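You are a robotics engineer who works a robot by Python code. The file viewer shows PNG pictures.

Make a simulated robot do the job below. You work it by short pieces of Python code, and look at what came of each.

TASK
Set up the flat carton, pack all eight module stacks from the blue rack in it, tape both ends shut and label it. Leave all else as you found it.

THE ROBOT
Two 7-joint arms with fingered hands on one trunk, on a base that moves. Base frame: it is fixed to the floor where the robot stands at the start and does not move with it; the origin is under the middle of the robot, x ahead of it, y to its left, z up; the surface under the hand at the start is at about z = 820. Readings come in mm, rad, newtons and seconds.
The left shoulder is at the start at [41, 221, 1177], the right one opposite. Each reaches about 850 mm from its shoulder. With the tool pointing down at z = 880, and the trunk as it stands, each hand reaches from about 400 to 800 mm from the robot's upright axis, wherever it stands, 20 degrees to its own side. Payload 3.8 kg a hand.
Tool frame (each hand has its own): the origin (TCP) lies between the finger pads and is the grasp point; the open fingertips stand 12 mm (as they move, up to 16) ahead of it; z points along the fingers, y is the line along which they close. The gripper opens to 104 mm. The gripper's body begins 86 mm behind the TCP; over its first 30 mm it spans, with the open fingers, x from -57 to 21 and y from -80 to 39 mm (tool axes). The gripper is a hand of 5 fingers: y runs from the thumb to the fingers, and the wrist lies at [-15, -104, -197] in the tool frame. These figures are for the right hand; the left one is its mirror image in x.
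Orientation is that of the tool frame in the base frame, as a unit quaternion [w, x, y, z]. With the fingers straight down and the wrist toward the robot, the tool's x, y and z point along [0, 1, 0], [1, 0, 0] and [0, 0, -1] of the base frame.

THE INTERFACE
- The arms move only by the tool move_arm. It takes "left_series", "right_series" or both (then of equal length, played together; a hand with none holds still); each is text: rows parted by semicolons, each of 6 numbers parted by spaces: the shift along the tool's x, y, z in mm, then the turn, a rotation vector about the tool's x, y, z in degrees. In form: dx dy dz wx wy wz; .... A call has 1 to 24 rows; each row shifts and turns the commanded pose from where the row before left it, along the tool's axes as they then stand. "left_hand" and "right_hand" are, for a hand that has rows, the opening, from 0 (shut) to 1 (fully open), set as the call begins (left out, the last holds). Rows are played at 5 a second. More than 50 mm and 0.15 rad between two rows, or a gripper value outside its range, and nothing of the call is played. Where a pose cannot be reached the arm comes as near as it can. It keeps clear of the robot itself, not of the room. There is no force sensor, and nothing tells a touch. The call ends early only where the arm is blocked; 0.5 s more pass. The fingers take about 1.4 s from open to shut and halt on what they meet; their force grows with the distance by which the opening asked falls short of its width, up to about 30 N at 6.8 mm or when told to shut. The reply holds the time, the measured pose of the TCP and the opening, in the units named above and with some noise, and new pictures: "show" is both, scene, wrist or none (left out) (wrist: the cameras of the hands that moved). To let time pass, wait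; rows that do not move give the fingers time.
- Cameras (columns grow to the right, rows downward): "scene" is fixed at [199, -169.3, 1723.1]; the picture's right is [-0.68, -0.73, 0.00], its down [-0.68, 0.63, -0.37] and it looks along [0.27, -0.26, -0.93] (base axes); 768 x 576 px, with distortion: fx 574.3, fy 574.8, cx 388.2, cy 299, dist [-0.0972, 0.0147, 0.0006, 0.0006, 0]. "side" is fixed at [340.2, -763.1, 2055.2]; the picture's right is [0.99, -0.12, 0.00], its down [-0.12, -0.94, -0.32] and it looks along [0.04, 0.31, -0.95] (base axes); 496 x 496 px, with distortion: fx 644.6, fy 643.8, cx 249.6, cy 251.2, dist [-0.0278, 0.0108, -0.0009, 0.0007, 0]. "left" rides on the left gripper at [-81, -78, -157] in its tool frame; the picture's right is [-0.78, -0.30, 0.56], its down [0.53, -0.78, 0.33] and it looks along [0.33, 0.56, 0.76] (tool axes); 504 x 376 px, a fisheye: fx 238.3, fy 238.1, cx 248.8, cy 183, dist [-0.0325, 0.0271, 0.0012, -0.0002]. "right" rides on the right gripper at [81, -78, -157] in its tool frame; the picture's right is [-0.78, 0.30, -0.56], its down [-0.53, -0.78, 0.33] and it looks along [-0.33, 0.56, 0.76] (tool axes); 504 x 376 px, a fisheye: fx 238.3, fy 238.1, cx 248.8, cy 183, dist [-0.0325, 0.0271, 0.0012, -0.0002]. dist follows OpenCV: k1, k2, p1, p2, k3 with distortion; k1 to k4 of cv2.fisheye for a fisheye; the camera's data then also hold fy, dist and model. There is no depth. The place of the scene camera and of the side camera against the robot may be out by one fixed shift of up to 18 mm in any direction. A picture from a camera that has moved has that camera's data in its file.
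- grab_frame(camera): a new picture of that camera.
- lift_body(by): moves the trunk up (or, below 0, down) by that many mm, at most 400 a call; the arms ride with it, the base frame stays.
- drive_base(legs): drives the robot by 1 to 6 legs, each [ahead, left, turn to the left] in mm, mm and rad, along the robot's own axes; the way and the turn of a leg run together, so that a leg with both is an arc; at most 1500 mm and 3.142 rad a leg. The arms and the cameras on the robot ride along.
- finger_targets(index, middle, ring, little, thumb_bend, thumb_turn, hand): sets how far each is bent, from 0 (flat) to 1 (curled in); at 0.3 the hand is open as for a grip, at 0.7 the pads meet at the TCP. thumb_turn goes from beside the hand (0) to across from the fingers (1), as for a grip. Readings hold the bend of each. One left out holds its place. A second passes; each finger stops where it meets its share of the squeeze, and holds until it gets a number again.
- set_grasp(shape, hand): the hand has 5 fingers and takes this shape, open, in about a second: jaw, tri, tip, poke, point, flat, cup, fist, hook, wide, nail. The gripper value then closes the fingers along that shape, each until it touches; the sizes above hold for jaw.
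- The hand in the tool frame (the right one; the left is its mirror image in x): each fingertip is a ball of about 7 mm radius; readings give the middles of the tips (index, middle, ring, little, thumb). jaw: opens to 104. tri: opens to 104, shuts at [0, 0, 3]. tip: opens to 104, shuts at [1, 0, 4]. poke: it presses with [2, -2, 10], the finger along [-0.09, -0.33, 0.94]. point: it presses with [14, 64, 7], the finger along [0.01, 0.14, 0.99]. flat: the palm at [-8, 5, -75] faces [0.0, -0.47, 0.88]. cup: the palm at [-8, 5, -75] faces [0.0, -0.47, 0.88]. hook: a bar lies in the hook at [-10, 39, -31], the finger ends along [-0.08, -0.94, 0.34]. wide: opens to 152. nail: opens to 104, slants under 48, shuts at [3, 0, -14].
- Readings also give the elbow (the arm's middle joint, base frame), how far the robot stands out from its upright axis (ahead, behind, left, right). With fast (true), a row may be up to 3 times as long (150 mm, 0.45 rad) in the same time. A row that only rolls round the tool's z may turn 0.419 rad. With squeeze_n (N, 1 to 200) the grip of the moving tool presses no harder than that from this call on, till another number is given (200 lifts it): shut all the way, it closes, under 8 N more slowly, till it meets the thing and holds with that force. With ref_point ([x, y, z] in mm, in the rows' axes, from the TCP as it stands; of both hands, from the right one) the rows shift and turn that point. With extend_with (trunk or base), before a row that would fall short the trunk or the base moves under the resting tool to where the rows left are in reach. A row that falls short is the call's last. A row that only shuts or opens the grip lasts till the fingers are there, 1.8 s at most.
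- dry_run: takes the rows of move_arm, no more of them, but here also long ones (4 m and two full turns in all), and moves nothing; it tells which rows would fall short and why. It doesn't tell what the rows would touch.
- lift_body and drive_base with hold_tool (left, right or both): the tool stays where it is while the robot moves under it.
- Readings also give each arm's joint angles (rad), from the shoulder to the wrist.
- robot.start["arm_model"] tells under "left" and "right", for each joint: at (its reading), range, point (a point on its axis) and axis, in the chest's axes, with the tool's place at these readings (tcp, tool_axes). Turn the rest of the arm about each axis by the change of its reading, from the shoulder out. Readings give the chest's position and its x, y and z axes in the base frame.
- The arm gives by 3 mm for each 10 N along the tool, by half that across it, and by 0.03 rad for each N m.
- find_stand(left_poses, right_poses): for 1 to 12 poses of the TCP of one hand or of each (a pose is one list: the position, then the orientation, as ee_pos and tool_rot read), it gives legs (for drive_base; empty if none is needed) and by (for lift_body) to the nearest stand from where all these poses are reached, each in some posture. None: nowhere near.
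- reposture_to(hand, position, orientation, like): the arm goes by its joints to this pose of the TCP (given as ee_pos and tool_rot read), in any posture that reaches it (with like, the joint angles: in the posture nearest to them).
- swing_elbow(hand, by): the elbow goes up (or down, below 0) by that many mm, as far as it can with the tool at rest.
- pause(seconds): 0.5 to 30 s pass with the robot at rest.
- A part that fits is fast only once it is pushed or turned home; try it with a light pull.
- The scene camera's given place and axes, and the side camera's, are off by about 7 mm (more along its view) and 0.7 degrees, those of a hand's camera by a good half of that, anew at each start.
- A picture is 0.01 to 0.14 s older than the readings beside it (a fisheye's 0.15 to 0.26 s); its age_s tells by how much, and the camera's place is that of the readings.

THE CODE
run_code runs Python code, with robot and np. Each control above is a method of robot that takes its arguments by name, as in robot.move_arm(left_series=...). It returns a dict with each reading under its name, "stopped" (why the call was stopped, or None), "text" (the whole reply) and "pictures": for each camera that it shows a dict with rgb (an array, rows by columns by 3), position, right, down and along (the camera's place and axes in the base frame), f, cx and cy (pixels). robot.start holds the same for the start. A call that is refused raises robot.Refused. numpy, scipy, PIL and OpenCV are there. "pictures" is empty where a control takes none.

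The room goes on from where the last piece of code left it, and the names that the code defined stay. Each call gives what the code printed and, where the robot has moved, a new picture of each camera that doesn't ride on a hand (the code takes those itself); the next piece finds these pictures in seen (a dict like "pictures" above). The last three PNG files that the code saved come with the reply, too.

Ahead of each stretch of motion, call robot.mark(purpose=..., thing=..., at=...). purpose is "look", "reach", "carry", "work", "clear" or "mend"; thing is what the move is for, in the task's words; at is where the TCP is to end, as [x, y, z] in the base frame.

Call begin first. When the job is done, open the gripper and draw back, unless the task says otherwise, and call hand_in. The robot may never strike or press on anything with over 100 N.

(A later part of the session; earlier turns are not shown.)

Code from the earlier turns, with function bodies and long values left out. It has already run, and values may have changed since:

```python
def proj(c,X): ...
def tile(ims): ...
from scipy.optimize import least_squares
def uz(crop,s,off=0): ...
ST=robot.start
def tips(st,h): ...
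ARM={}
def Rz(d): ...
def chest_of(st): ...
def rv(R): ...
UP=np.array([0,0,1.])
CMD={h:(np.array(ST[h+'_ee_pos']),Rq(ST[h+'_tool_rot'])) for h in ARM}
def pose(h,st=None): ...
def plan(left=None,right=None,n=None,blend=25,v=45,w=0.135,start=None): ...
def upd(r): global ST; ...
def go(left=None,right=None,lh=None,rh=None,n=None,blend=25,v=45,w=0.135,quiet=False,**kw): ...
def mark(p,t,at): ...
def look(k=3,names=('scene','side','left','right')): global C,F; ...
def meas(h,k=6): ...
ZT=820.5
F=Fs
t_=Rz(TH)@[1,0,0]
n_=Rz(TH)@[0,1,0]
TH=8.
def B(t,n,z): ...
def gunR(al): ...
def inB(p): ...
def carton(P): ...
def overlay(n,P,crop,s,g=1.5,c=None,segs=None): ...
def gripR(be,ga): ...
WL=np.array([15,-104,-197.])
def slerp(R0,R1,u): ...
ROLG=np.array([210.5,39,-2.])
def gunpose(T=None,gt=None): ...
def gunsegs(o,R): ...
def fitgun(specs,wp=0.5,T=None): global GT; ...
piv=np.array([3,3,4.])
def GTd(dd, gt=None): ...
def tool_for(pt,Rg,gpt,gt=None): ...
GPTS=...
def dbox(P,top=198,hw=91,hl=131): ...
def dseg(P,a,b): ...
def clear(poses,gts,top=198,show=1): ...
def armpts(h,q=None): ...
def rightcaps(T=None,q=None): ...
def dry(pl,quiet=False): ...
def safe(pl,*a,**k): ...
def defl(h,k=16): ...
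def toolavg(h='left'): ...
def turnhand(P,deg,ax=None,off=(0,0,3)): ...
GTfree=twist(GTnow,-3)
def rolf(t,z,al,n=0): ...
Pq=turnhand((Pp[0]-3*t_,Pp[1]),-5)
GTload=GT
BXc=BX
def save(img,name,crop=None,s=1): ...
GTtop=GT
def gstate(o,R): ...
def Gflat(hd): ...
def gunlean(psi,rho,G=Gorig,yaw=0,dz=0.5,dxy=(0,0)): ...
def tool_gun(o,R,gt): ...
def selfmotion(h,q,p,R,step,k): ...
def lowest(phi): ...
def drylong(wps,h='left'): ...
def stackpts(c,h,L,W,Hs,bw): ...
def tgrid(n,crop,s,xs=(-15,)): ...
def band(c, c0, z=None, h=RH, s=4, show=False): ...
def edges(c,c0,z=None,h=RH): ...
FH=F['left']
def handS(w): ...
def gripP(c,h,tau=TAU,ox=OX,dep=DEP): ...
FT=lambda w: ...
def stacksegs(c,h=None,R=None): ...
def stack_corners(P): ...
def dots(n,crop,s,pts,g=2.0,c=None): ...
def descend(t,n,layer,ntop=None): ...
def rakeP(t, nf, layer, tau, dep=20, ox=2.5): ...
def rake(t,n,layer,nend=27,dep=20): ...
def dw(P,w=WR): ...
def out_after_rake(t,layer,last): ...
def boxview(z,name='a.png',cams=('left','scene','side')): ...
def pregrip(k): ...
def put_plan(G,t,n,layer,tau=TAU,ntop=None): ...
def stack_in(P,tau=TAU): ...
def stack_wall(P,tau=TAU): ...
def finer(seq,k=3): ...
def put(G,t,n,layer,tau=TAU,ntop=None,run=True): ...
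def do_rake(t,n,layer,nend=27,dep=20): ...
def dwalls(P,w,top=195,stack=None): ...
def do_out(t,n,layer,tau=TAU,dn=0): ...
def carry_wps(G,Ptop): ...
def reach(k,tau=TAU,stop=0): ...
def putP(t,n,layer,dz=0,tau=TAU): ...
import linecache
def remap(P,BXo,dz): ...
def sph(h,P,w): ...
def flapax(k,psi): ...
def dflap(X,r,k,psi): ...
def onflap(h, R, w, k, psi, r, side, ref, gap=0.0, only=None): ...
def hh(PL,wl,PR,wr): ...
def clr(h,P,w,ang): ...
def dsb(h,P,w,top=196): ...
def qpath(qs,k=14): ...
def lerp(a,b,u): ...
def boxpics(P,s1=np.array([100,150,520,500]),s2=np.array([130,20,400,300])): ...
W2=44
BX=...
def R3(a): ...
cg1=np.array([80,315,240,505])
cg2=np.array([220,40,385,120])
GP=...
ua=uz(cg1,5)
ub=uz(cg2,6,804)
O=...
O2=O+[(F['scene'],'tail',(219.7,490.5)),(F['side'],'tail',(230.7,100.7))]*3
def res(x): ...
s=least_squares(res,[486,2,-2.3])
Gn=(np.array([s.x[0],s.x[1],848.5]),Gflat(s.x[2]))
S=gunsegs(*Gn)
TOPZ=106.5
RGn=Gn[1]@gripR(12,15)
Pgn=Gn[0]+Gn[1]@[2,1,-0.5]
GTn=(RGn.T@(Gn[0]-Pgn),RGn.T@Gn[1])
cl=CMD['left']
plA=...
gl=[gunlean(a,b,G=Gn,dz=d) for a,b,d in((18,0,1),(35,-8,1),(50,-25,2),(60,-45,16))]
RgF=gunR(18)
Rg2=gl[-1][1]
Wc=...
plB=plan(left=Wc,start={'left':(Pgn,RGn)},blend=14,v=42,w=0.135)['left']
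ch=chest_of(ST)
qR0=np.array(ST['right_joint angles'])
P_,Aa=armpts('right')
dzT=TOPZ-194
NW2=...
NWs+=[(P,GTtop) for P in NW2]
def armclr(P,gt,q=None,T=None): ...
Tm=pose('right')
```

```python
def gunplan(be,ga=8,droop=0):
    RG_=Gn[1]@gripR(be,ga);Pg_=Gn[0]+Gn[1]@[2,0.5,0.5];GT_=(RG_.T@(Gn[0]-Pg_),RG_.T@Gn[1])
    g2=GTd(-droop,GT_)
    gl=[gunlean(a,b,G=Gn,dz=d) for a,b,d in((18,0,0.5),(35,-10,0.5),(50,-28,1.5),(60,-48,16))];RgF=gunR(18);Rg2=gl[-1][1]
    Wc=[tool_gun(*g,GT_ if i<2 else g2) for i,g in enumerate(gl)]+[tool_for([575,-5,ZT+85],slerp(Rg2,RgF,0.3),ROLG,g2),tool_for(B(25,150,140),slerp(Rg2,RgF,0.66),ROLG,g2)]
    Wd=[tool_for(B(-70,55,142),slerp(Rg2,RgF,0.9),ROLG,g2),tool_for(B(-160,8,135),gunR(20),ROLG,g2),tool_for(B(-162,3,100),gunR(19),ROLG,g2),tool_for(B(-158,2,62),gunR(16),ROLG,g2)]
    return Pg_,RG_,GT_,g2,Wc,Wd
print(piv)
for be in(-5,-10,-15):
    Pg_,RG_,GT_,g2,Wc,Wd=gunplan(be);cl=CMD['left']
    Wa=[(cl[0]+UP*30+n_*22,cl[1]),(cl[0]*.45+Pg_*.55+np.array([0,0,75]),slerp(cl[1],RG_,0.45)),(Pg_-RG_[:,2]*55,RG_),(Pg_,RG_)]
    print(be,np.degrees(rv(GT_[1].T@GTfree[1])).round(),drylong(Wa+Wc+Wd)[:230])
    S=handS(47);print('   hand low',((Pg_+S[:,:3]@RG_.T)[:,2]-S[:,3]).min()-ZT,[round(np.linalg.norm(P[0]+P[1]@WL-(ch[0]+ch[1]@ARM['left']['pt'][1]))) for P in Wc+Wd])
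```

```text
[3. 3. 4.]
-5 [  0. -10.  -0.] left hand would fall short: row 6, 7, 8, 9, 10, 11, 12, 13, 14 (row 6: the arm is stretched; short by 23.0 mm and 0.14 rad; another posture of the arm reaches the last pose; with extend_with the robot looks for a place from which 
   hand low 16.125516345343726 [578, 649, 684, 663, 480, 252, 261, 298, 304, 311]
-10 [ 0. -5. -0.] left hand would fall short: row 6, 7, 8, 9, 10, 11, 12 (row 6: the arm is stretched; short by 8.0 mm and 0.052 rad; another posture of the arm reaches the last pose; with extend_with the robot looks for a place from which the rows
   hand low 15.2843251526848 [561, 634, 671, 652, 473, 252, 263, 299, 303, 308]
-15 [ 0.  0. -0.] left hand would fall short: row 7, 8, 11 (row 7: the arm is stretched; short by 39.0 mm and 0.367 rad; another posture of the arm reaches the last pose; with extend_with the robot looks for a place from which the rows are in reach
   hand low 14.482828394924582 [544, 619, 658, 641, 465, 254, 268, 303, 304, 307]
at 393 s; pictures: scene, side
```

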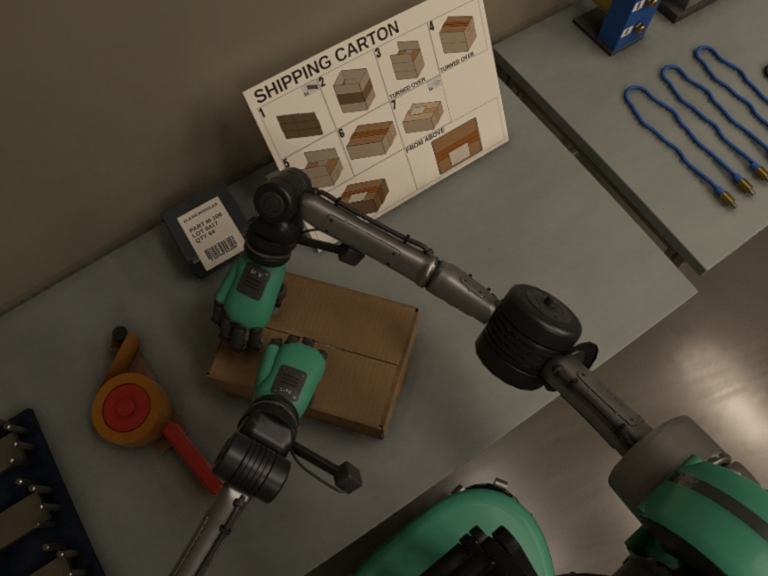

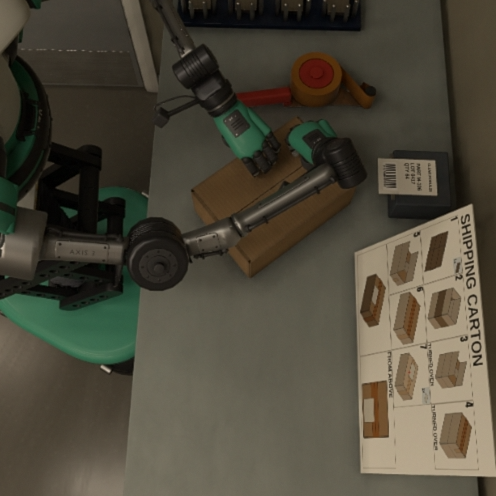

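```python
qRup=selfmotion('right',qR0,*Tm,0.15,9)[-1][0];print(inB(armpts('right',qRup)[0][3]))
SHL=ch[0]+ch[1]@ARM['left']['pt'][1]
def gunplan(be,ga=8,droop=0):
    RG_=Gn[1]@gripR(be,ga);Pg_=Gn[0]+Gn[1]@[2,0.5,0.5];GT_=(RG_.T@(Gn[0]-Pg_),RG_.T@Gn[1]);g2=GTd(-droop,GT_)
    gl=[gunlean(a,b,G=Gn,dz=d,dxy=(dx,0)) for a,b,d,dx in((18,0,0.5,-15),(35,-10,0.5,-48),(50,-28,1.5,-82),(60,-48,16,-100))];RgF=gunR(18);Rg2=gl[-1][1]
    Wc=[tool_gun(*g,GT_ if i<2 else g2) for i,g in enumerate(gl)]+[tool_for([545,-25,ZT+95],slerp(Rg2,RgF,0.25),ROLG,g2),tool_for(B(25,112,138),slerp(Rg2,RgF,0.52),ROLG,g2)]
    Wd=[tool_for(B(-55,42,140),slerp(Rg2,RgF,0.8),ROLG,g2),tool_for(B(-158,6,133),gunR(20),ROLG,g2),tool_for(B(-162,3,100),gunR(19),ROLG,g2),tool_for(B(-158,2,62),gunR(16),ROLG,g2)]
    return Pg_,RG_,GT_,g2,Wc,Wd
Pg_,RG_,GT_,g2,Wc,Wd=gunplan(-12,8,3)
Wa=[(cl[0]+UP*30+n_*22,cl[1]),(cl[0]*.45+Pg_*.55+np.array([0,0,75]),slerp(cl[1],RG_,0.45)),(Pg_-RG_[:,2]*55,RG_),(Pg_,RG_)]
print(drylong(Wa+Wc+Wd)[:300])
plB=plan(left=Wc+Wd,start={'left':(Pg_,RG_)},blend=14,v=42,w=0.135)['left'];print(len(plB))
for P in plB[::2]:
    o,Rg=gunpose(P,g2);G_=o+GPTS@Rg.T
    print(inB(o+Rg@ROLG).round(),'d %.0f'%np.linalg.norm(P[0]+P[1]@WL-SHL),'box %.0f table %.0f'%(dbox(G_,108,94,135),G_[:,2].min()-ZT),armclr(P,g2,qRup),'gz.z %.2f'%Rg[2,2])
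plA=plan(left=Wa,blend=20)['left'];print(len(plA),[round(dsb('left',P,47,108)) for P in plA],[round(hh(P,47,CMD['right'],W2)) for P in plA])
```

```text
[-279.9  -62.9  349. ]
every row is in reach
26
[310.  67.  41.] d 499 box 79 table 12 (173, 126) gz.z -1.00
[306.  70.  42.] d 543 box 81 table 11 (161, 120) gz.z -0.96
[295.  83.  40.] d 575 box 79 table 9 (155, 126) gz.z -0.86
[280.  98.  33.] d 590 box 77 table 4 (154, 133) gz.z -0.72
[263. 111.  28.] d 593 box 73 table 3 (148, 144) gz.z -0.55
[254. 122.  34.] d 570 box 71 table 12 (140, 149) gz.z -0.39
[222. 139.  63.] d 509 box 60 table 44 (129, 144) gz.z -0.26
[164. 149. 100.] d 422 box 31 table 84 (103, 137) gz.z -0.16
[ 82. 128. 122.] d 332 box 7 table 108 (58, 123) gz.z -0.09
[  8.  97. 137.] d 270 box 16 table 124 (60, 121) gz.z -0.04
[-44.  53. 139.] d 269 box 19 table 127 (70, 95) gz.z 0.00
[-122.   20.  134.] d 284 box 15 table 123 (35, 53) gz.z 0.01
[-160.    2.   81.] d 305 box 13 table 69 (36, 40) gz.z 0.00
8 [11, 29, 27, 24, 31, 45, 40, 39] [16, 5, 19, 40, 56, 84, 102, 109]
at 393 s; pictures: scene, side
```

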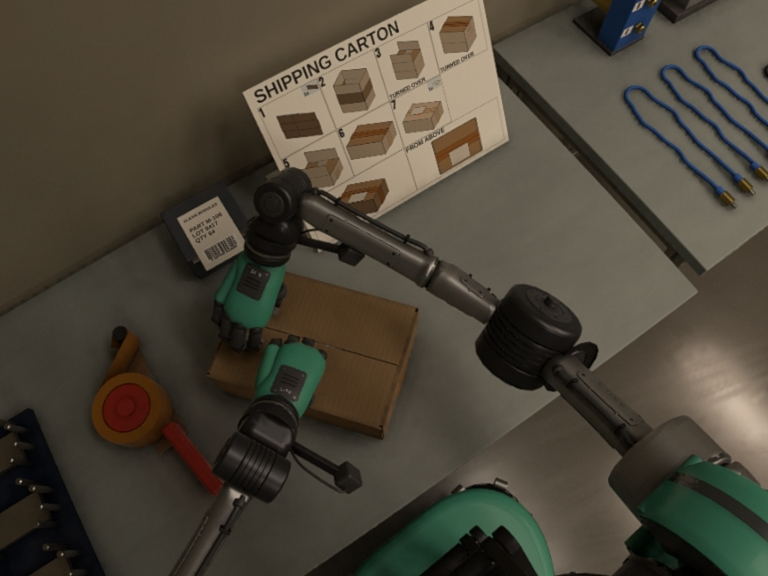

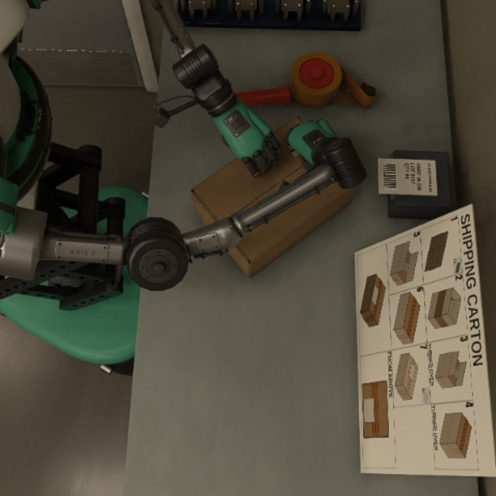

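```python
def gunplan(be,ga=8):
    RG_=Gn[1]@gripR(be,ga);Pg_=Gn[0]+Gn[1]@[2,0.5,0.5];GT_=(RG_.T@(Gn[0]-Pg_),RG_.T@Gn[1]);g2=GT_
    gl=[gunlean(a,b,G=Gn,dz=d,dxy=(dx,0)) for a,b,d,dx in((18,0,0.5,-15),(35,-10,0.5,-48),(50,-28,1.5,-82),(60,-48,16,-100))];RgF=gunR(18);Rg2=gl[-1][1]
    Wc=[tool_gun(*g,GT_) for g in gl]+[tool_for([545,-25,ZT+108],slerp(Rg2,RgF,0.25),ROLG,g2),tool_for(B(35,108,155),slerp(Rg2,RgF,0.5),ROLG,g2)]
    return Pg_,RG_,GT_,Wc
Pg_,RG_,GT_,Wc=gunplan(-13,8)
Wa=[(cl[0]+UP*28+n_*26-t_*9,cl[1]),(cl[0]*.45+Pg_*.55+np.array([-8,0,75]),slerp(cl[1],RG_,0.45)),(Pg_-RG_[:,2]*55,RG_),(Pg_-RG_[:,2]*6,RG_)]
plA=plan(left=Wa,blend=18,v=40)['left']+[(Pg_,RG_)];print([round(hh(P,47,CMD['right'],W2)) for P in plA])
mark('reach','tape gun handle',Pg_)
r=upd(robot.swing_elbow(hand='right',by=78));print(r['stopped'],inB(np.array(r['right_elbow'])));defl('right',10)
```

```text
[21, 15, 18, 33, 48, 63, 86, 101, 107, 109]
None [-275.5  -62.6  343.1]
right give mm(t,n,z) [1.  0.3 6.6] deg about(t,n,z) [ 0.  -0.3 -0.2]
at 394 s; pictures: scene, side
```

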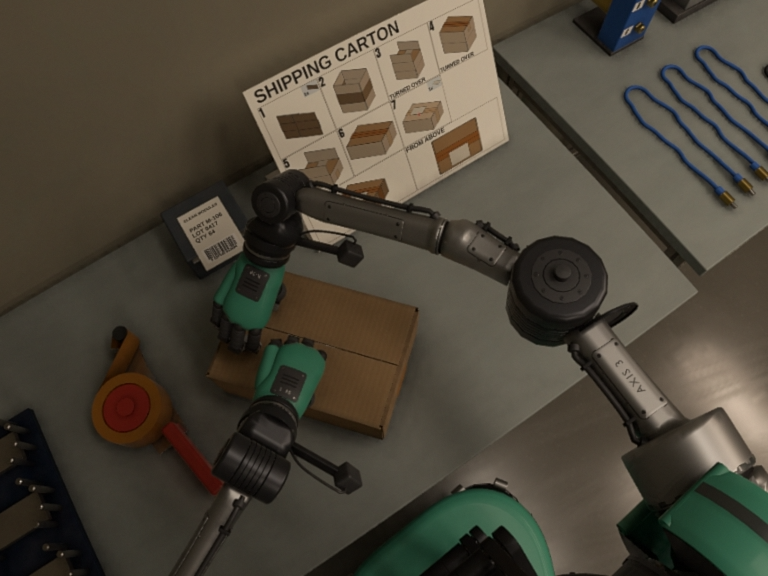

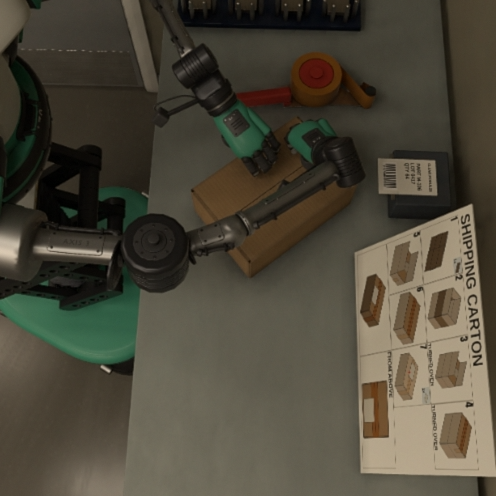

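```python
safe({'right':[(CMD['right'][0]-UP*3,CMD['right'][1])]},quiet=True)
safe({'left':plA},lh=0.45)
defl('right',8);defl('left',8);print([inB(x).round(1).tolist() for x in tips(ST,'right')],inB(np.array(ST['right_elbow'])))
print('tips in gun',[x.round(1).tolist() for x in (tips(ST,'left')-Gn[0])@Gn[1]])
look(3);S=gunsegs(*Gn)
save(tile([overlay('left',None,np.array([100,90,400,376]),3,1.8,segs=S),overlay('right',{**BX,'l':90,'r':90},np.array([0,0,504,376]),1.9,1.6)]),'a.png')
```

```text
left tcp [489.2  -1.6 852. ] err [0.9 4.2 4. ] rot [-0.   0.1  0. ] w 46.9 q [1.03, 0.93, -1.06, 1.56, 1.69, -1.09, -1.26]
right give mm(t,n,z) [1.6 2.1 7.4] deg about(t,n,z) [ 0.4 -0.3  0.1]
left give mm(t,n,z) [2.8 1.6 2.3] deg about(t,n,z) [-0.   0.1 -0. ]
[[69.7, 27.8, 112.7], [86.6, 30.0, 114.4], [101.5, 28.1, 119.8], [115.5, 29.4, 134.3], [69.6, -19.8, 113.1]] [-279.6  -65.9  340.1]
tips in gun [[-7.0, 25.8, 2.2], [10.2, 27.2, -1.0], [24.4, 30.6, -8.7], [37.0, 34.8, -24.2], [7.8, -34.3, -1.6]]
at 398 s; pictures: scene, side, a.png
```

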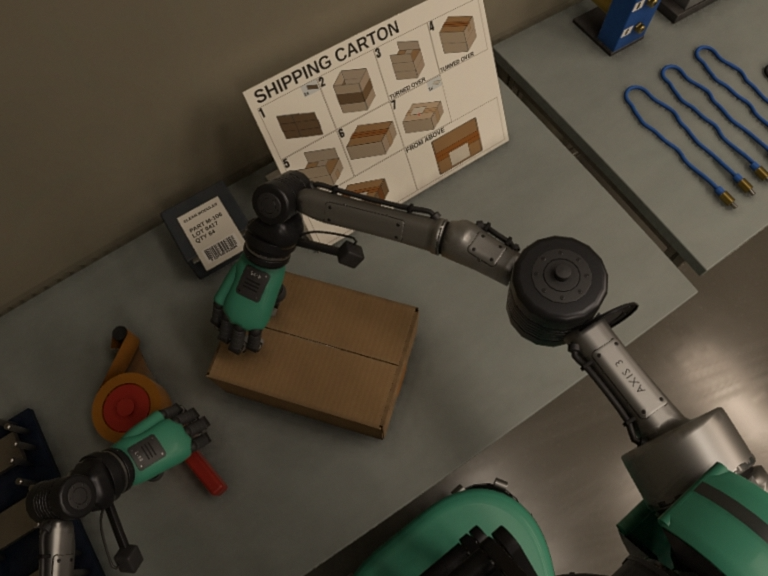

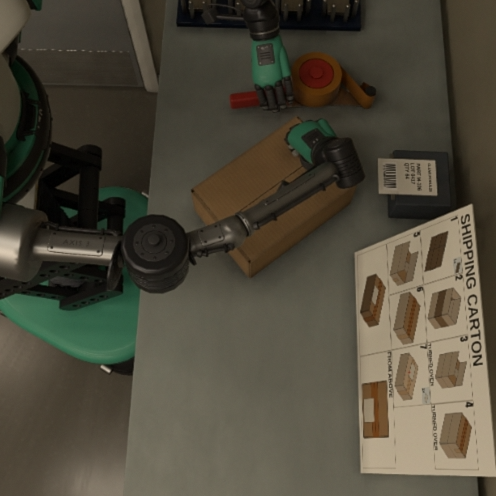

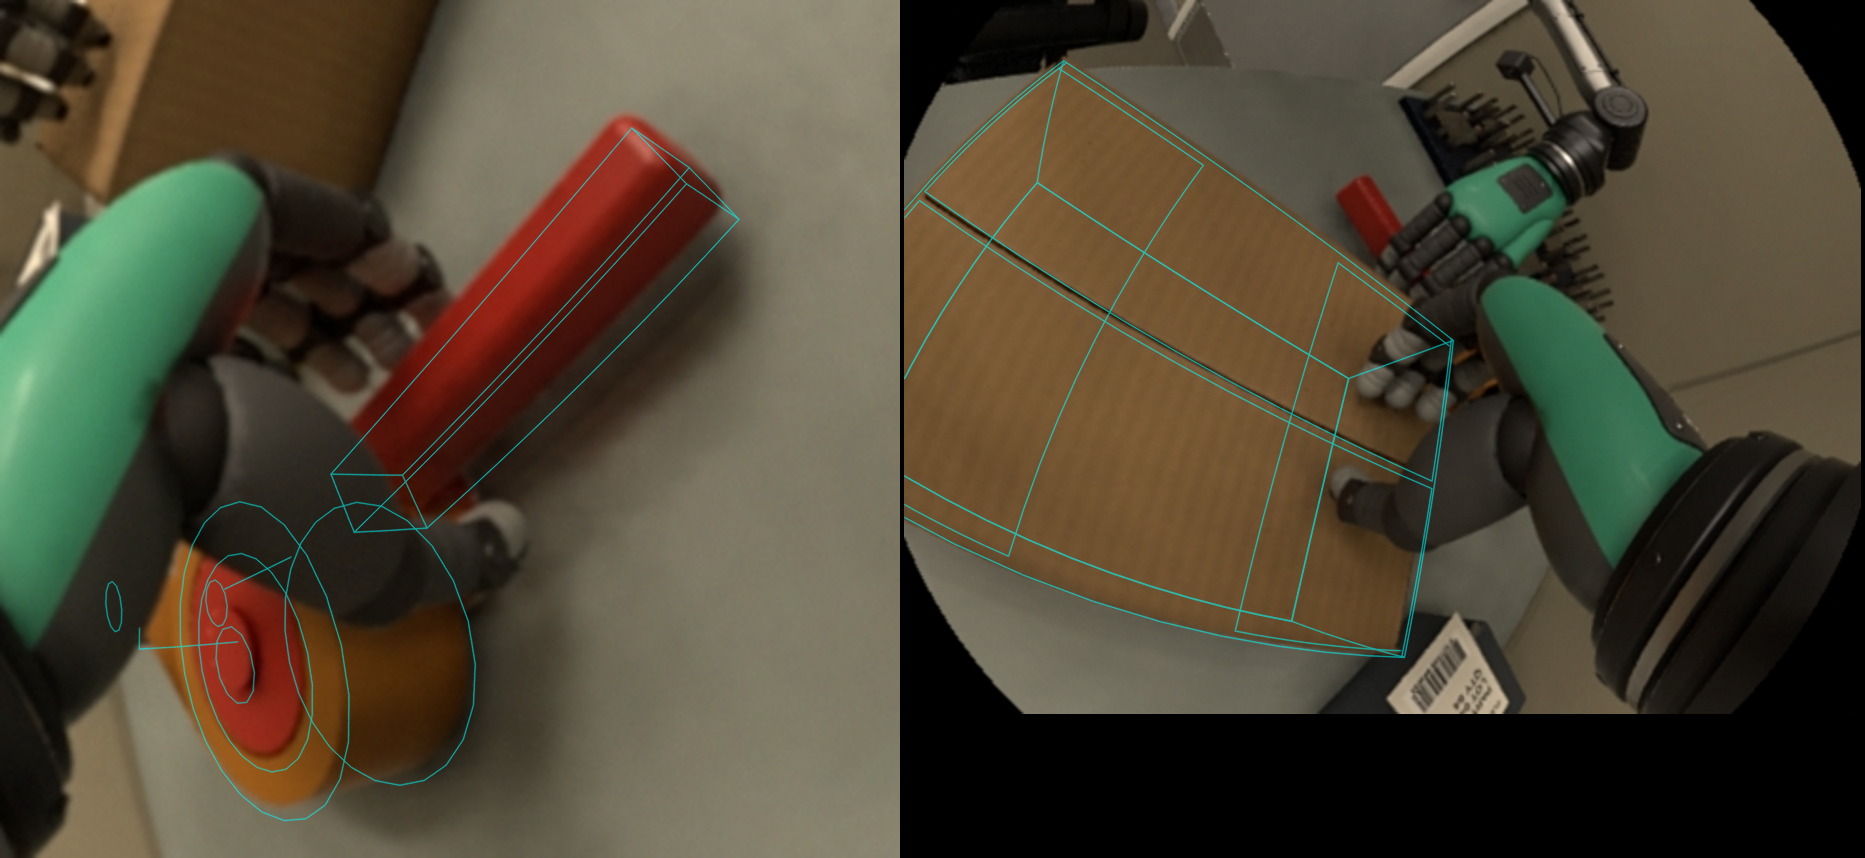

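```python
p,Rm,_=meas('left',24);print((p-CMD['left'][0]).round(1));CMD['left']=(p,CMD['left'][1])
safe({'left':[(Pg_,RG_)]},quiet=True)
go(left=[(Pg_,RG_)],lh=0,squeeze_n=200,quiet=True)
print('tips in gun',[x.round(1).tolist() for x in (tips(ST,'left')-Gn[0])@Gn[1]],ST['left_bend'],ST['left_width'])
GT=GT_;look(3);S=gunsegs(*gunpose(toolavg()))
save(tile([overlay('left',None,np.array([100,90,400,376]),3,1.8,segs=S),overlay('scene',None,cg1,4.5,1.7,segs=S)]),'a.png')
```

```text
[1.6 2.8 2.3]
tips in gun [[-6.0, 17.6, 4.6], [9.0, 17.4, 1.8], [24.2, 18.5, -5.4], [36.3, 21.8, -20.4], [1.8, -12.2, 1.5]] [0.62, 0.62, 0.64, 0.65, 0.64, 1.0] 20.0
at 400 s; pictures: scene, side, a.png
```

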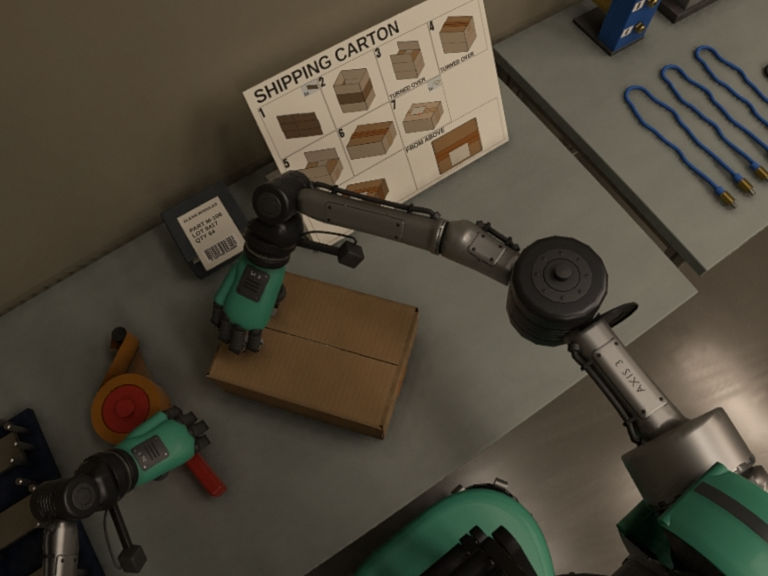

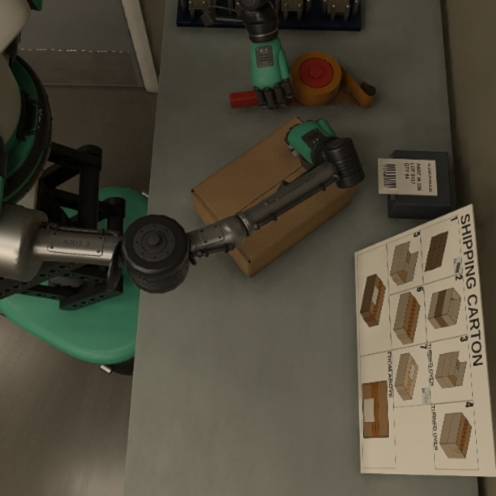

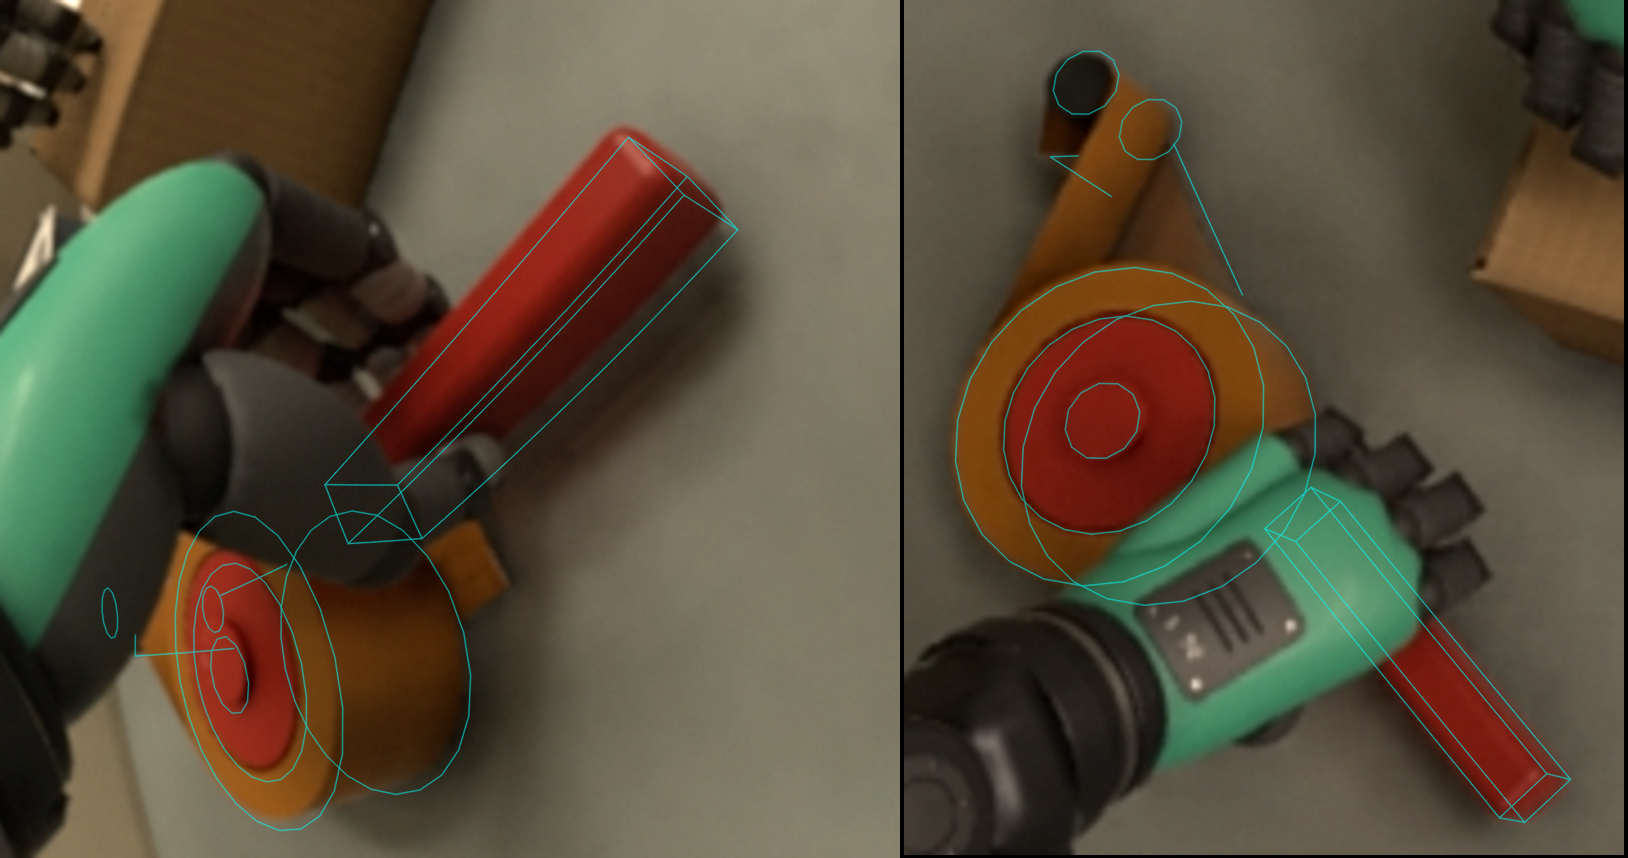

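```python
plB=plan(left=Wc,blend=14,v=42,w=0.135)['left'];print(len(plB))
mark('carry','tape gun',Wc[-1][0])
safe({'left':plB});print(ST['left_fingertips'],ST['left_width'])
look(3);S=gunsegs(*gunpose(toolavg()))
c1=np.array([100,60,400,376]);c2=np.array([0,200,300,520]);c3=np.array([190,0,400,200]);c4=np.array([100,0,400,220])
save(tile([overlay('left',None,c1,2.8,1.8,segs=S),overlay('scene',None,c2,2.8,1.7,segs=S)]),'a.png')
save(tile([overlay('side',None,c3,4,1.7,segs=S),overlay('right',None,c4,3.3,1.7,segs=S)]),'b.png')
```

```text
19
left tcp [ 376.3 -150.6 1179. ] err [-3.6 -0.6  0.1] rot [-0.2 -0.2 -0.2] w 17.6 q [1.14, 1.31, -0.95, 2.38, 1.16, -0.28, 1.6]
[[-6.1, 18.1, 3.0], [10.5, 16.6, 3.7], [26.9, 15.3, 0.1], [42.6, 15.6, -12.1], [-0.8, -13.5, 2.1]] 17.6
at 405 s; pictures: scene, side, a.png, b.png
```

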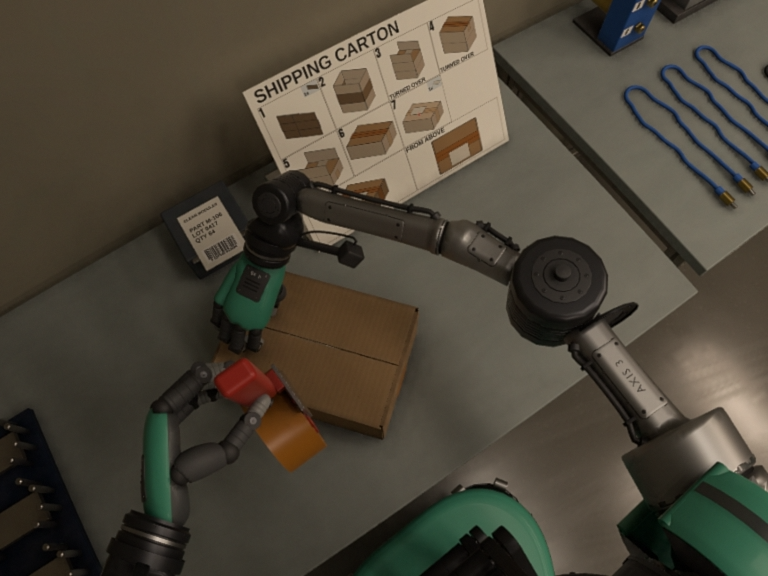

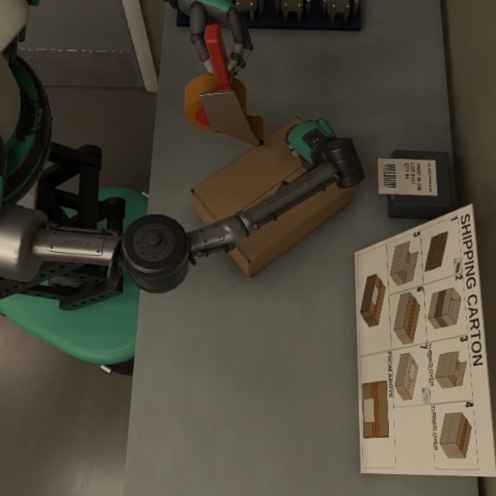

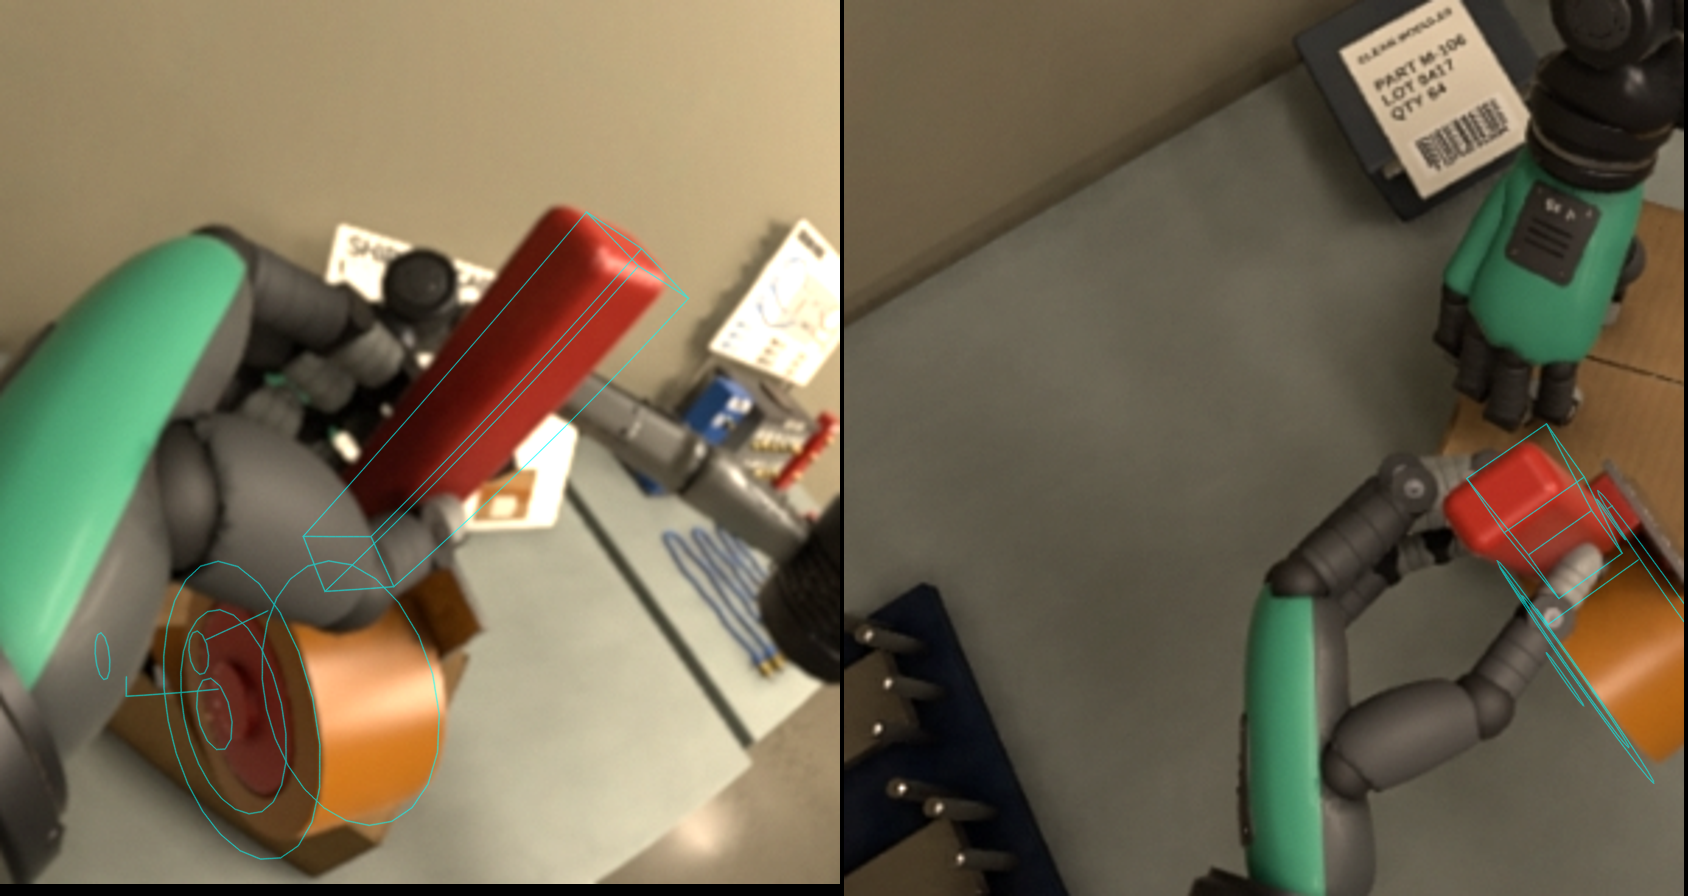

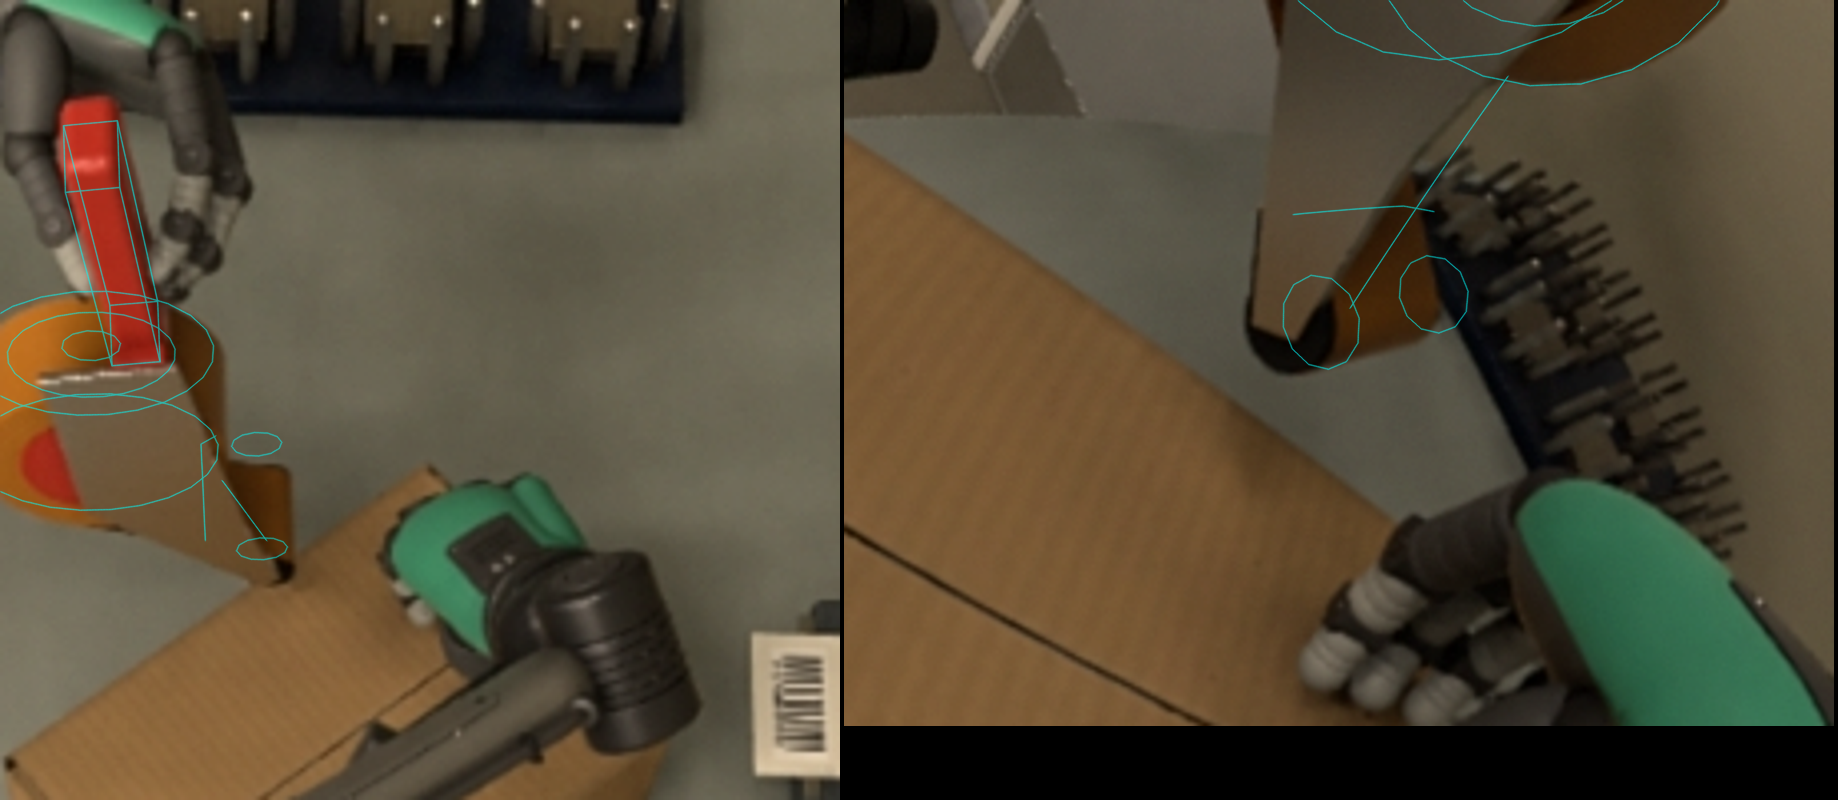

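```python
o,R=fitgun([('left',uz(c1,2.8,0),{'knob':(234,693),'tail':(606,243)}),('scene',uz(c2,2.8,844),{'tail':(1503,487)}),('side',uz(c3,4,0),{'tail':(90,133),'rolb':(272,572)}),('right',uz(c4,3.3,844),{'rolb':(1290,325)})],wp=0.25,T=toolavg())
gstate(o,R);GTold_free,GTold_load,GTold_top=GTfree,GTload,GTtop
print('vs old free',np.degrees(rv(GT[1].T@GTold_free[1])),GT[0],GTold_free[0]);print('old load vs old free',np.degrees(rv(GTold_load[1].T@GTold_free[1])),'old top',np.degrees(rv(GTold_top[1].T@GTold_free[1])))
GTfree=GT
Rc=R;RgF=gunR(19)
Wd=[tool_for(B(-55,40,152),slerp(Rc,RgF,0.6),ROLG,GTfree),rolf(-158,140,20,6),rolf(-163,100,19,3),rolf(-158,TOPZ-44,16,2)]
plC=plan(left=Wd,blend=14,v=38,w=0.135)['left'];print(len(plC),dry({'left':plC}))
for P in plC:
    oo,Rg=gunpose(P,GTfree);G_=oo+GPTS@Rg.T
    print(inB(oo+Rg@ROLG).round(),'d %.0f'%np.linalg.norm(P[0]+P[1]@WL-SHL),'box %.0f table %.0f'%(dbox(G_,108,94,135),G_[:,2].min()-ZT),armclr(P,GTfree))
Pn=turnhand(rolf(-146.5,TOPZ-46,16.5,2),-36);print(drylong([plC[3],plC[6],plC[-1],Pn]+NW2))
print('old: Pq vs its free pose',np.degrees(rv(Pq[1]@(Rz(BXc['h']-TH)@gunR(16.5)@GTold_free[1].T).T)))
```

```text
shift [-2.   2.3 -1.3] rot(gun axes) [ 0.6 -4.7  0.5] resid [4.2 4.6 1.4 1.6 2.3 2.7]
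tips in gun [[-4.5, 14.7, 7.2], [11.6, 15.4, 2.8], [26.1, 16.3, -5.6], [37.2, 18.5, -22.0], [4.2, -15.9, 3.7]]
rol [ 25.9  92.8 155.9] ends [ 41.4 114.3 155.4] [ 10.2  70.9 156.4] alpha -4.1 gx [np.float64(0.07), np.float64(-0.08), np.float64(-0.99)] gz [np.float64(-0.58), np.float64(-0.81), np.float64(0.02)] pinch [-22. 130. 361.]
vs old free [-0.3  2.9 -0.8] [-3.2  2.3 -2.7] [-1.9  1.8 -0.9]
old load vs old free [-1.1  3.1 32.3] old top [-5.1  5.  30.7]
dry n=9: every row is in reach
9 True
[ 16.  84. 155.] d 282 box 36 table 143 (45, 130)
[ -7.  71. 153.] d 273 box 32 table 140 (59, 123)
[-31.  55. 152.] d 272 box 31 table 139 (74, 109)
[-59.  40. 151.] d 278 box 30 table 138 (57, 87)
[-99.  27. 146.] d 284 box 25 table 133 (47, 66)
[-141.   12.  141.] d 301 box 23 table 130 (25, 44)
[-161.    4.  115.] d 308 box 15 table 103 (14, 29)
[-160.    2.   79.] d 308 box 14 table 67 (32, 37)
[-158.    2.   63.] d 309 box 11 table 51 (42, 44)
every row is in reach
old: Pq vs its free pose [ 15.8 -33.   -0.7]
at 405 s; pictures: scene, side
```

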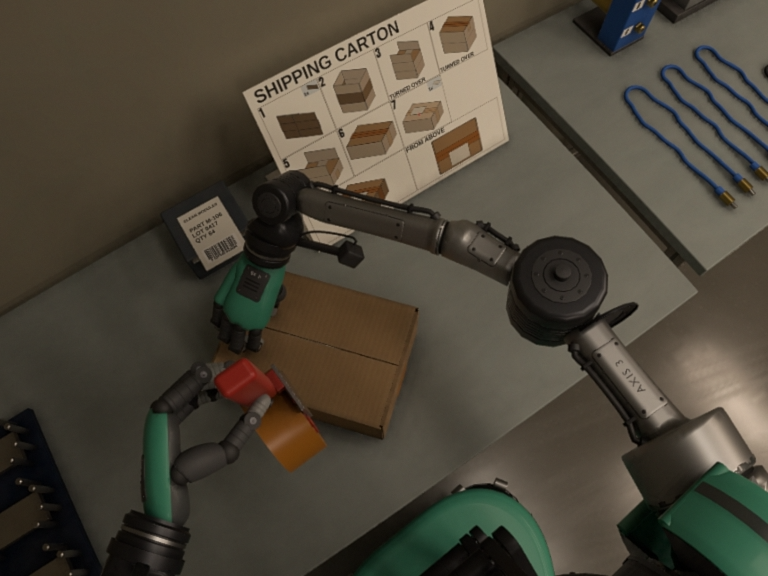

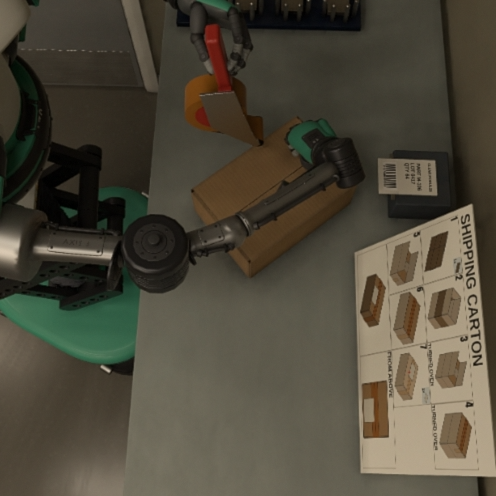

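```python
mark('carry','tape gun to the near end wall of the carton',plC[-1][0])
safe({'left':plC});defl('left',10);print(ST['left_fingertips'],ST['left_width'])
BXs={**BX,'l':90,'r':90,'n':90,'f':90,'H':TOPZ-1}
def gb(): X,E=carton(BXs);return gunsegs(*gunpose(toolavg()))+[(X[a],X[b]) for a,b in E if a[0] in'wgl' and b[0] in'wgl']
c1=np.array([100,60,400,376]);c2=np.array([280,250,500,480]);c3=np.array([140,80,300,290]);c4=np.array([0,0,250,200])
def gpics(k=3):
    look(k);S=gb()
    save(tile([overlay('left',None,c1,2.8,2,segs=S),overlay('scene',None,c2,4,1.8,segs=S)]),'a.png')
    save(tile([overlay('side',None,c3,4.5,1.8,segs=S),overlay('right',None,c4,4,1.8,segs=S)]),'b.png')
gpics()
```

```text
left tcp [ 337.9 -321.1 1094.1] err [-3.   0.4  1.4] rot [ 0.3 -0.1  0.1] w 17.4 q [1.07, 0.26, -1.29, 2.31, -0.07, -1.67, 2.63]
left give mm(t,n,z) [-3.5  2.4 -1.4] deg about(t,n,z) [ 0.3 -0.3  0.1]
[[-4.9, 17.3, 2.6], [12.1, 17.2, 4.0], [26.8, 16.4, -0.7], [42.6, 15.6, -12.1], [0.9, -14.3, 1.7]] 17.4
at 407 s; pictures: scene, side, a.png, b.png
```

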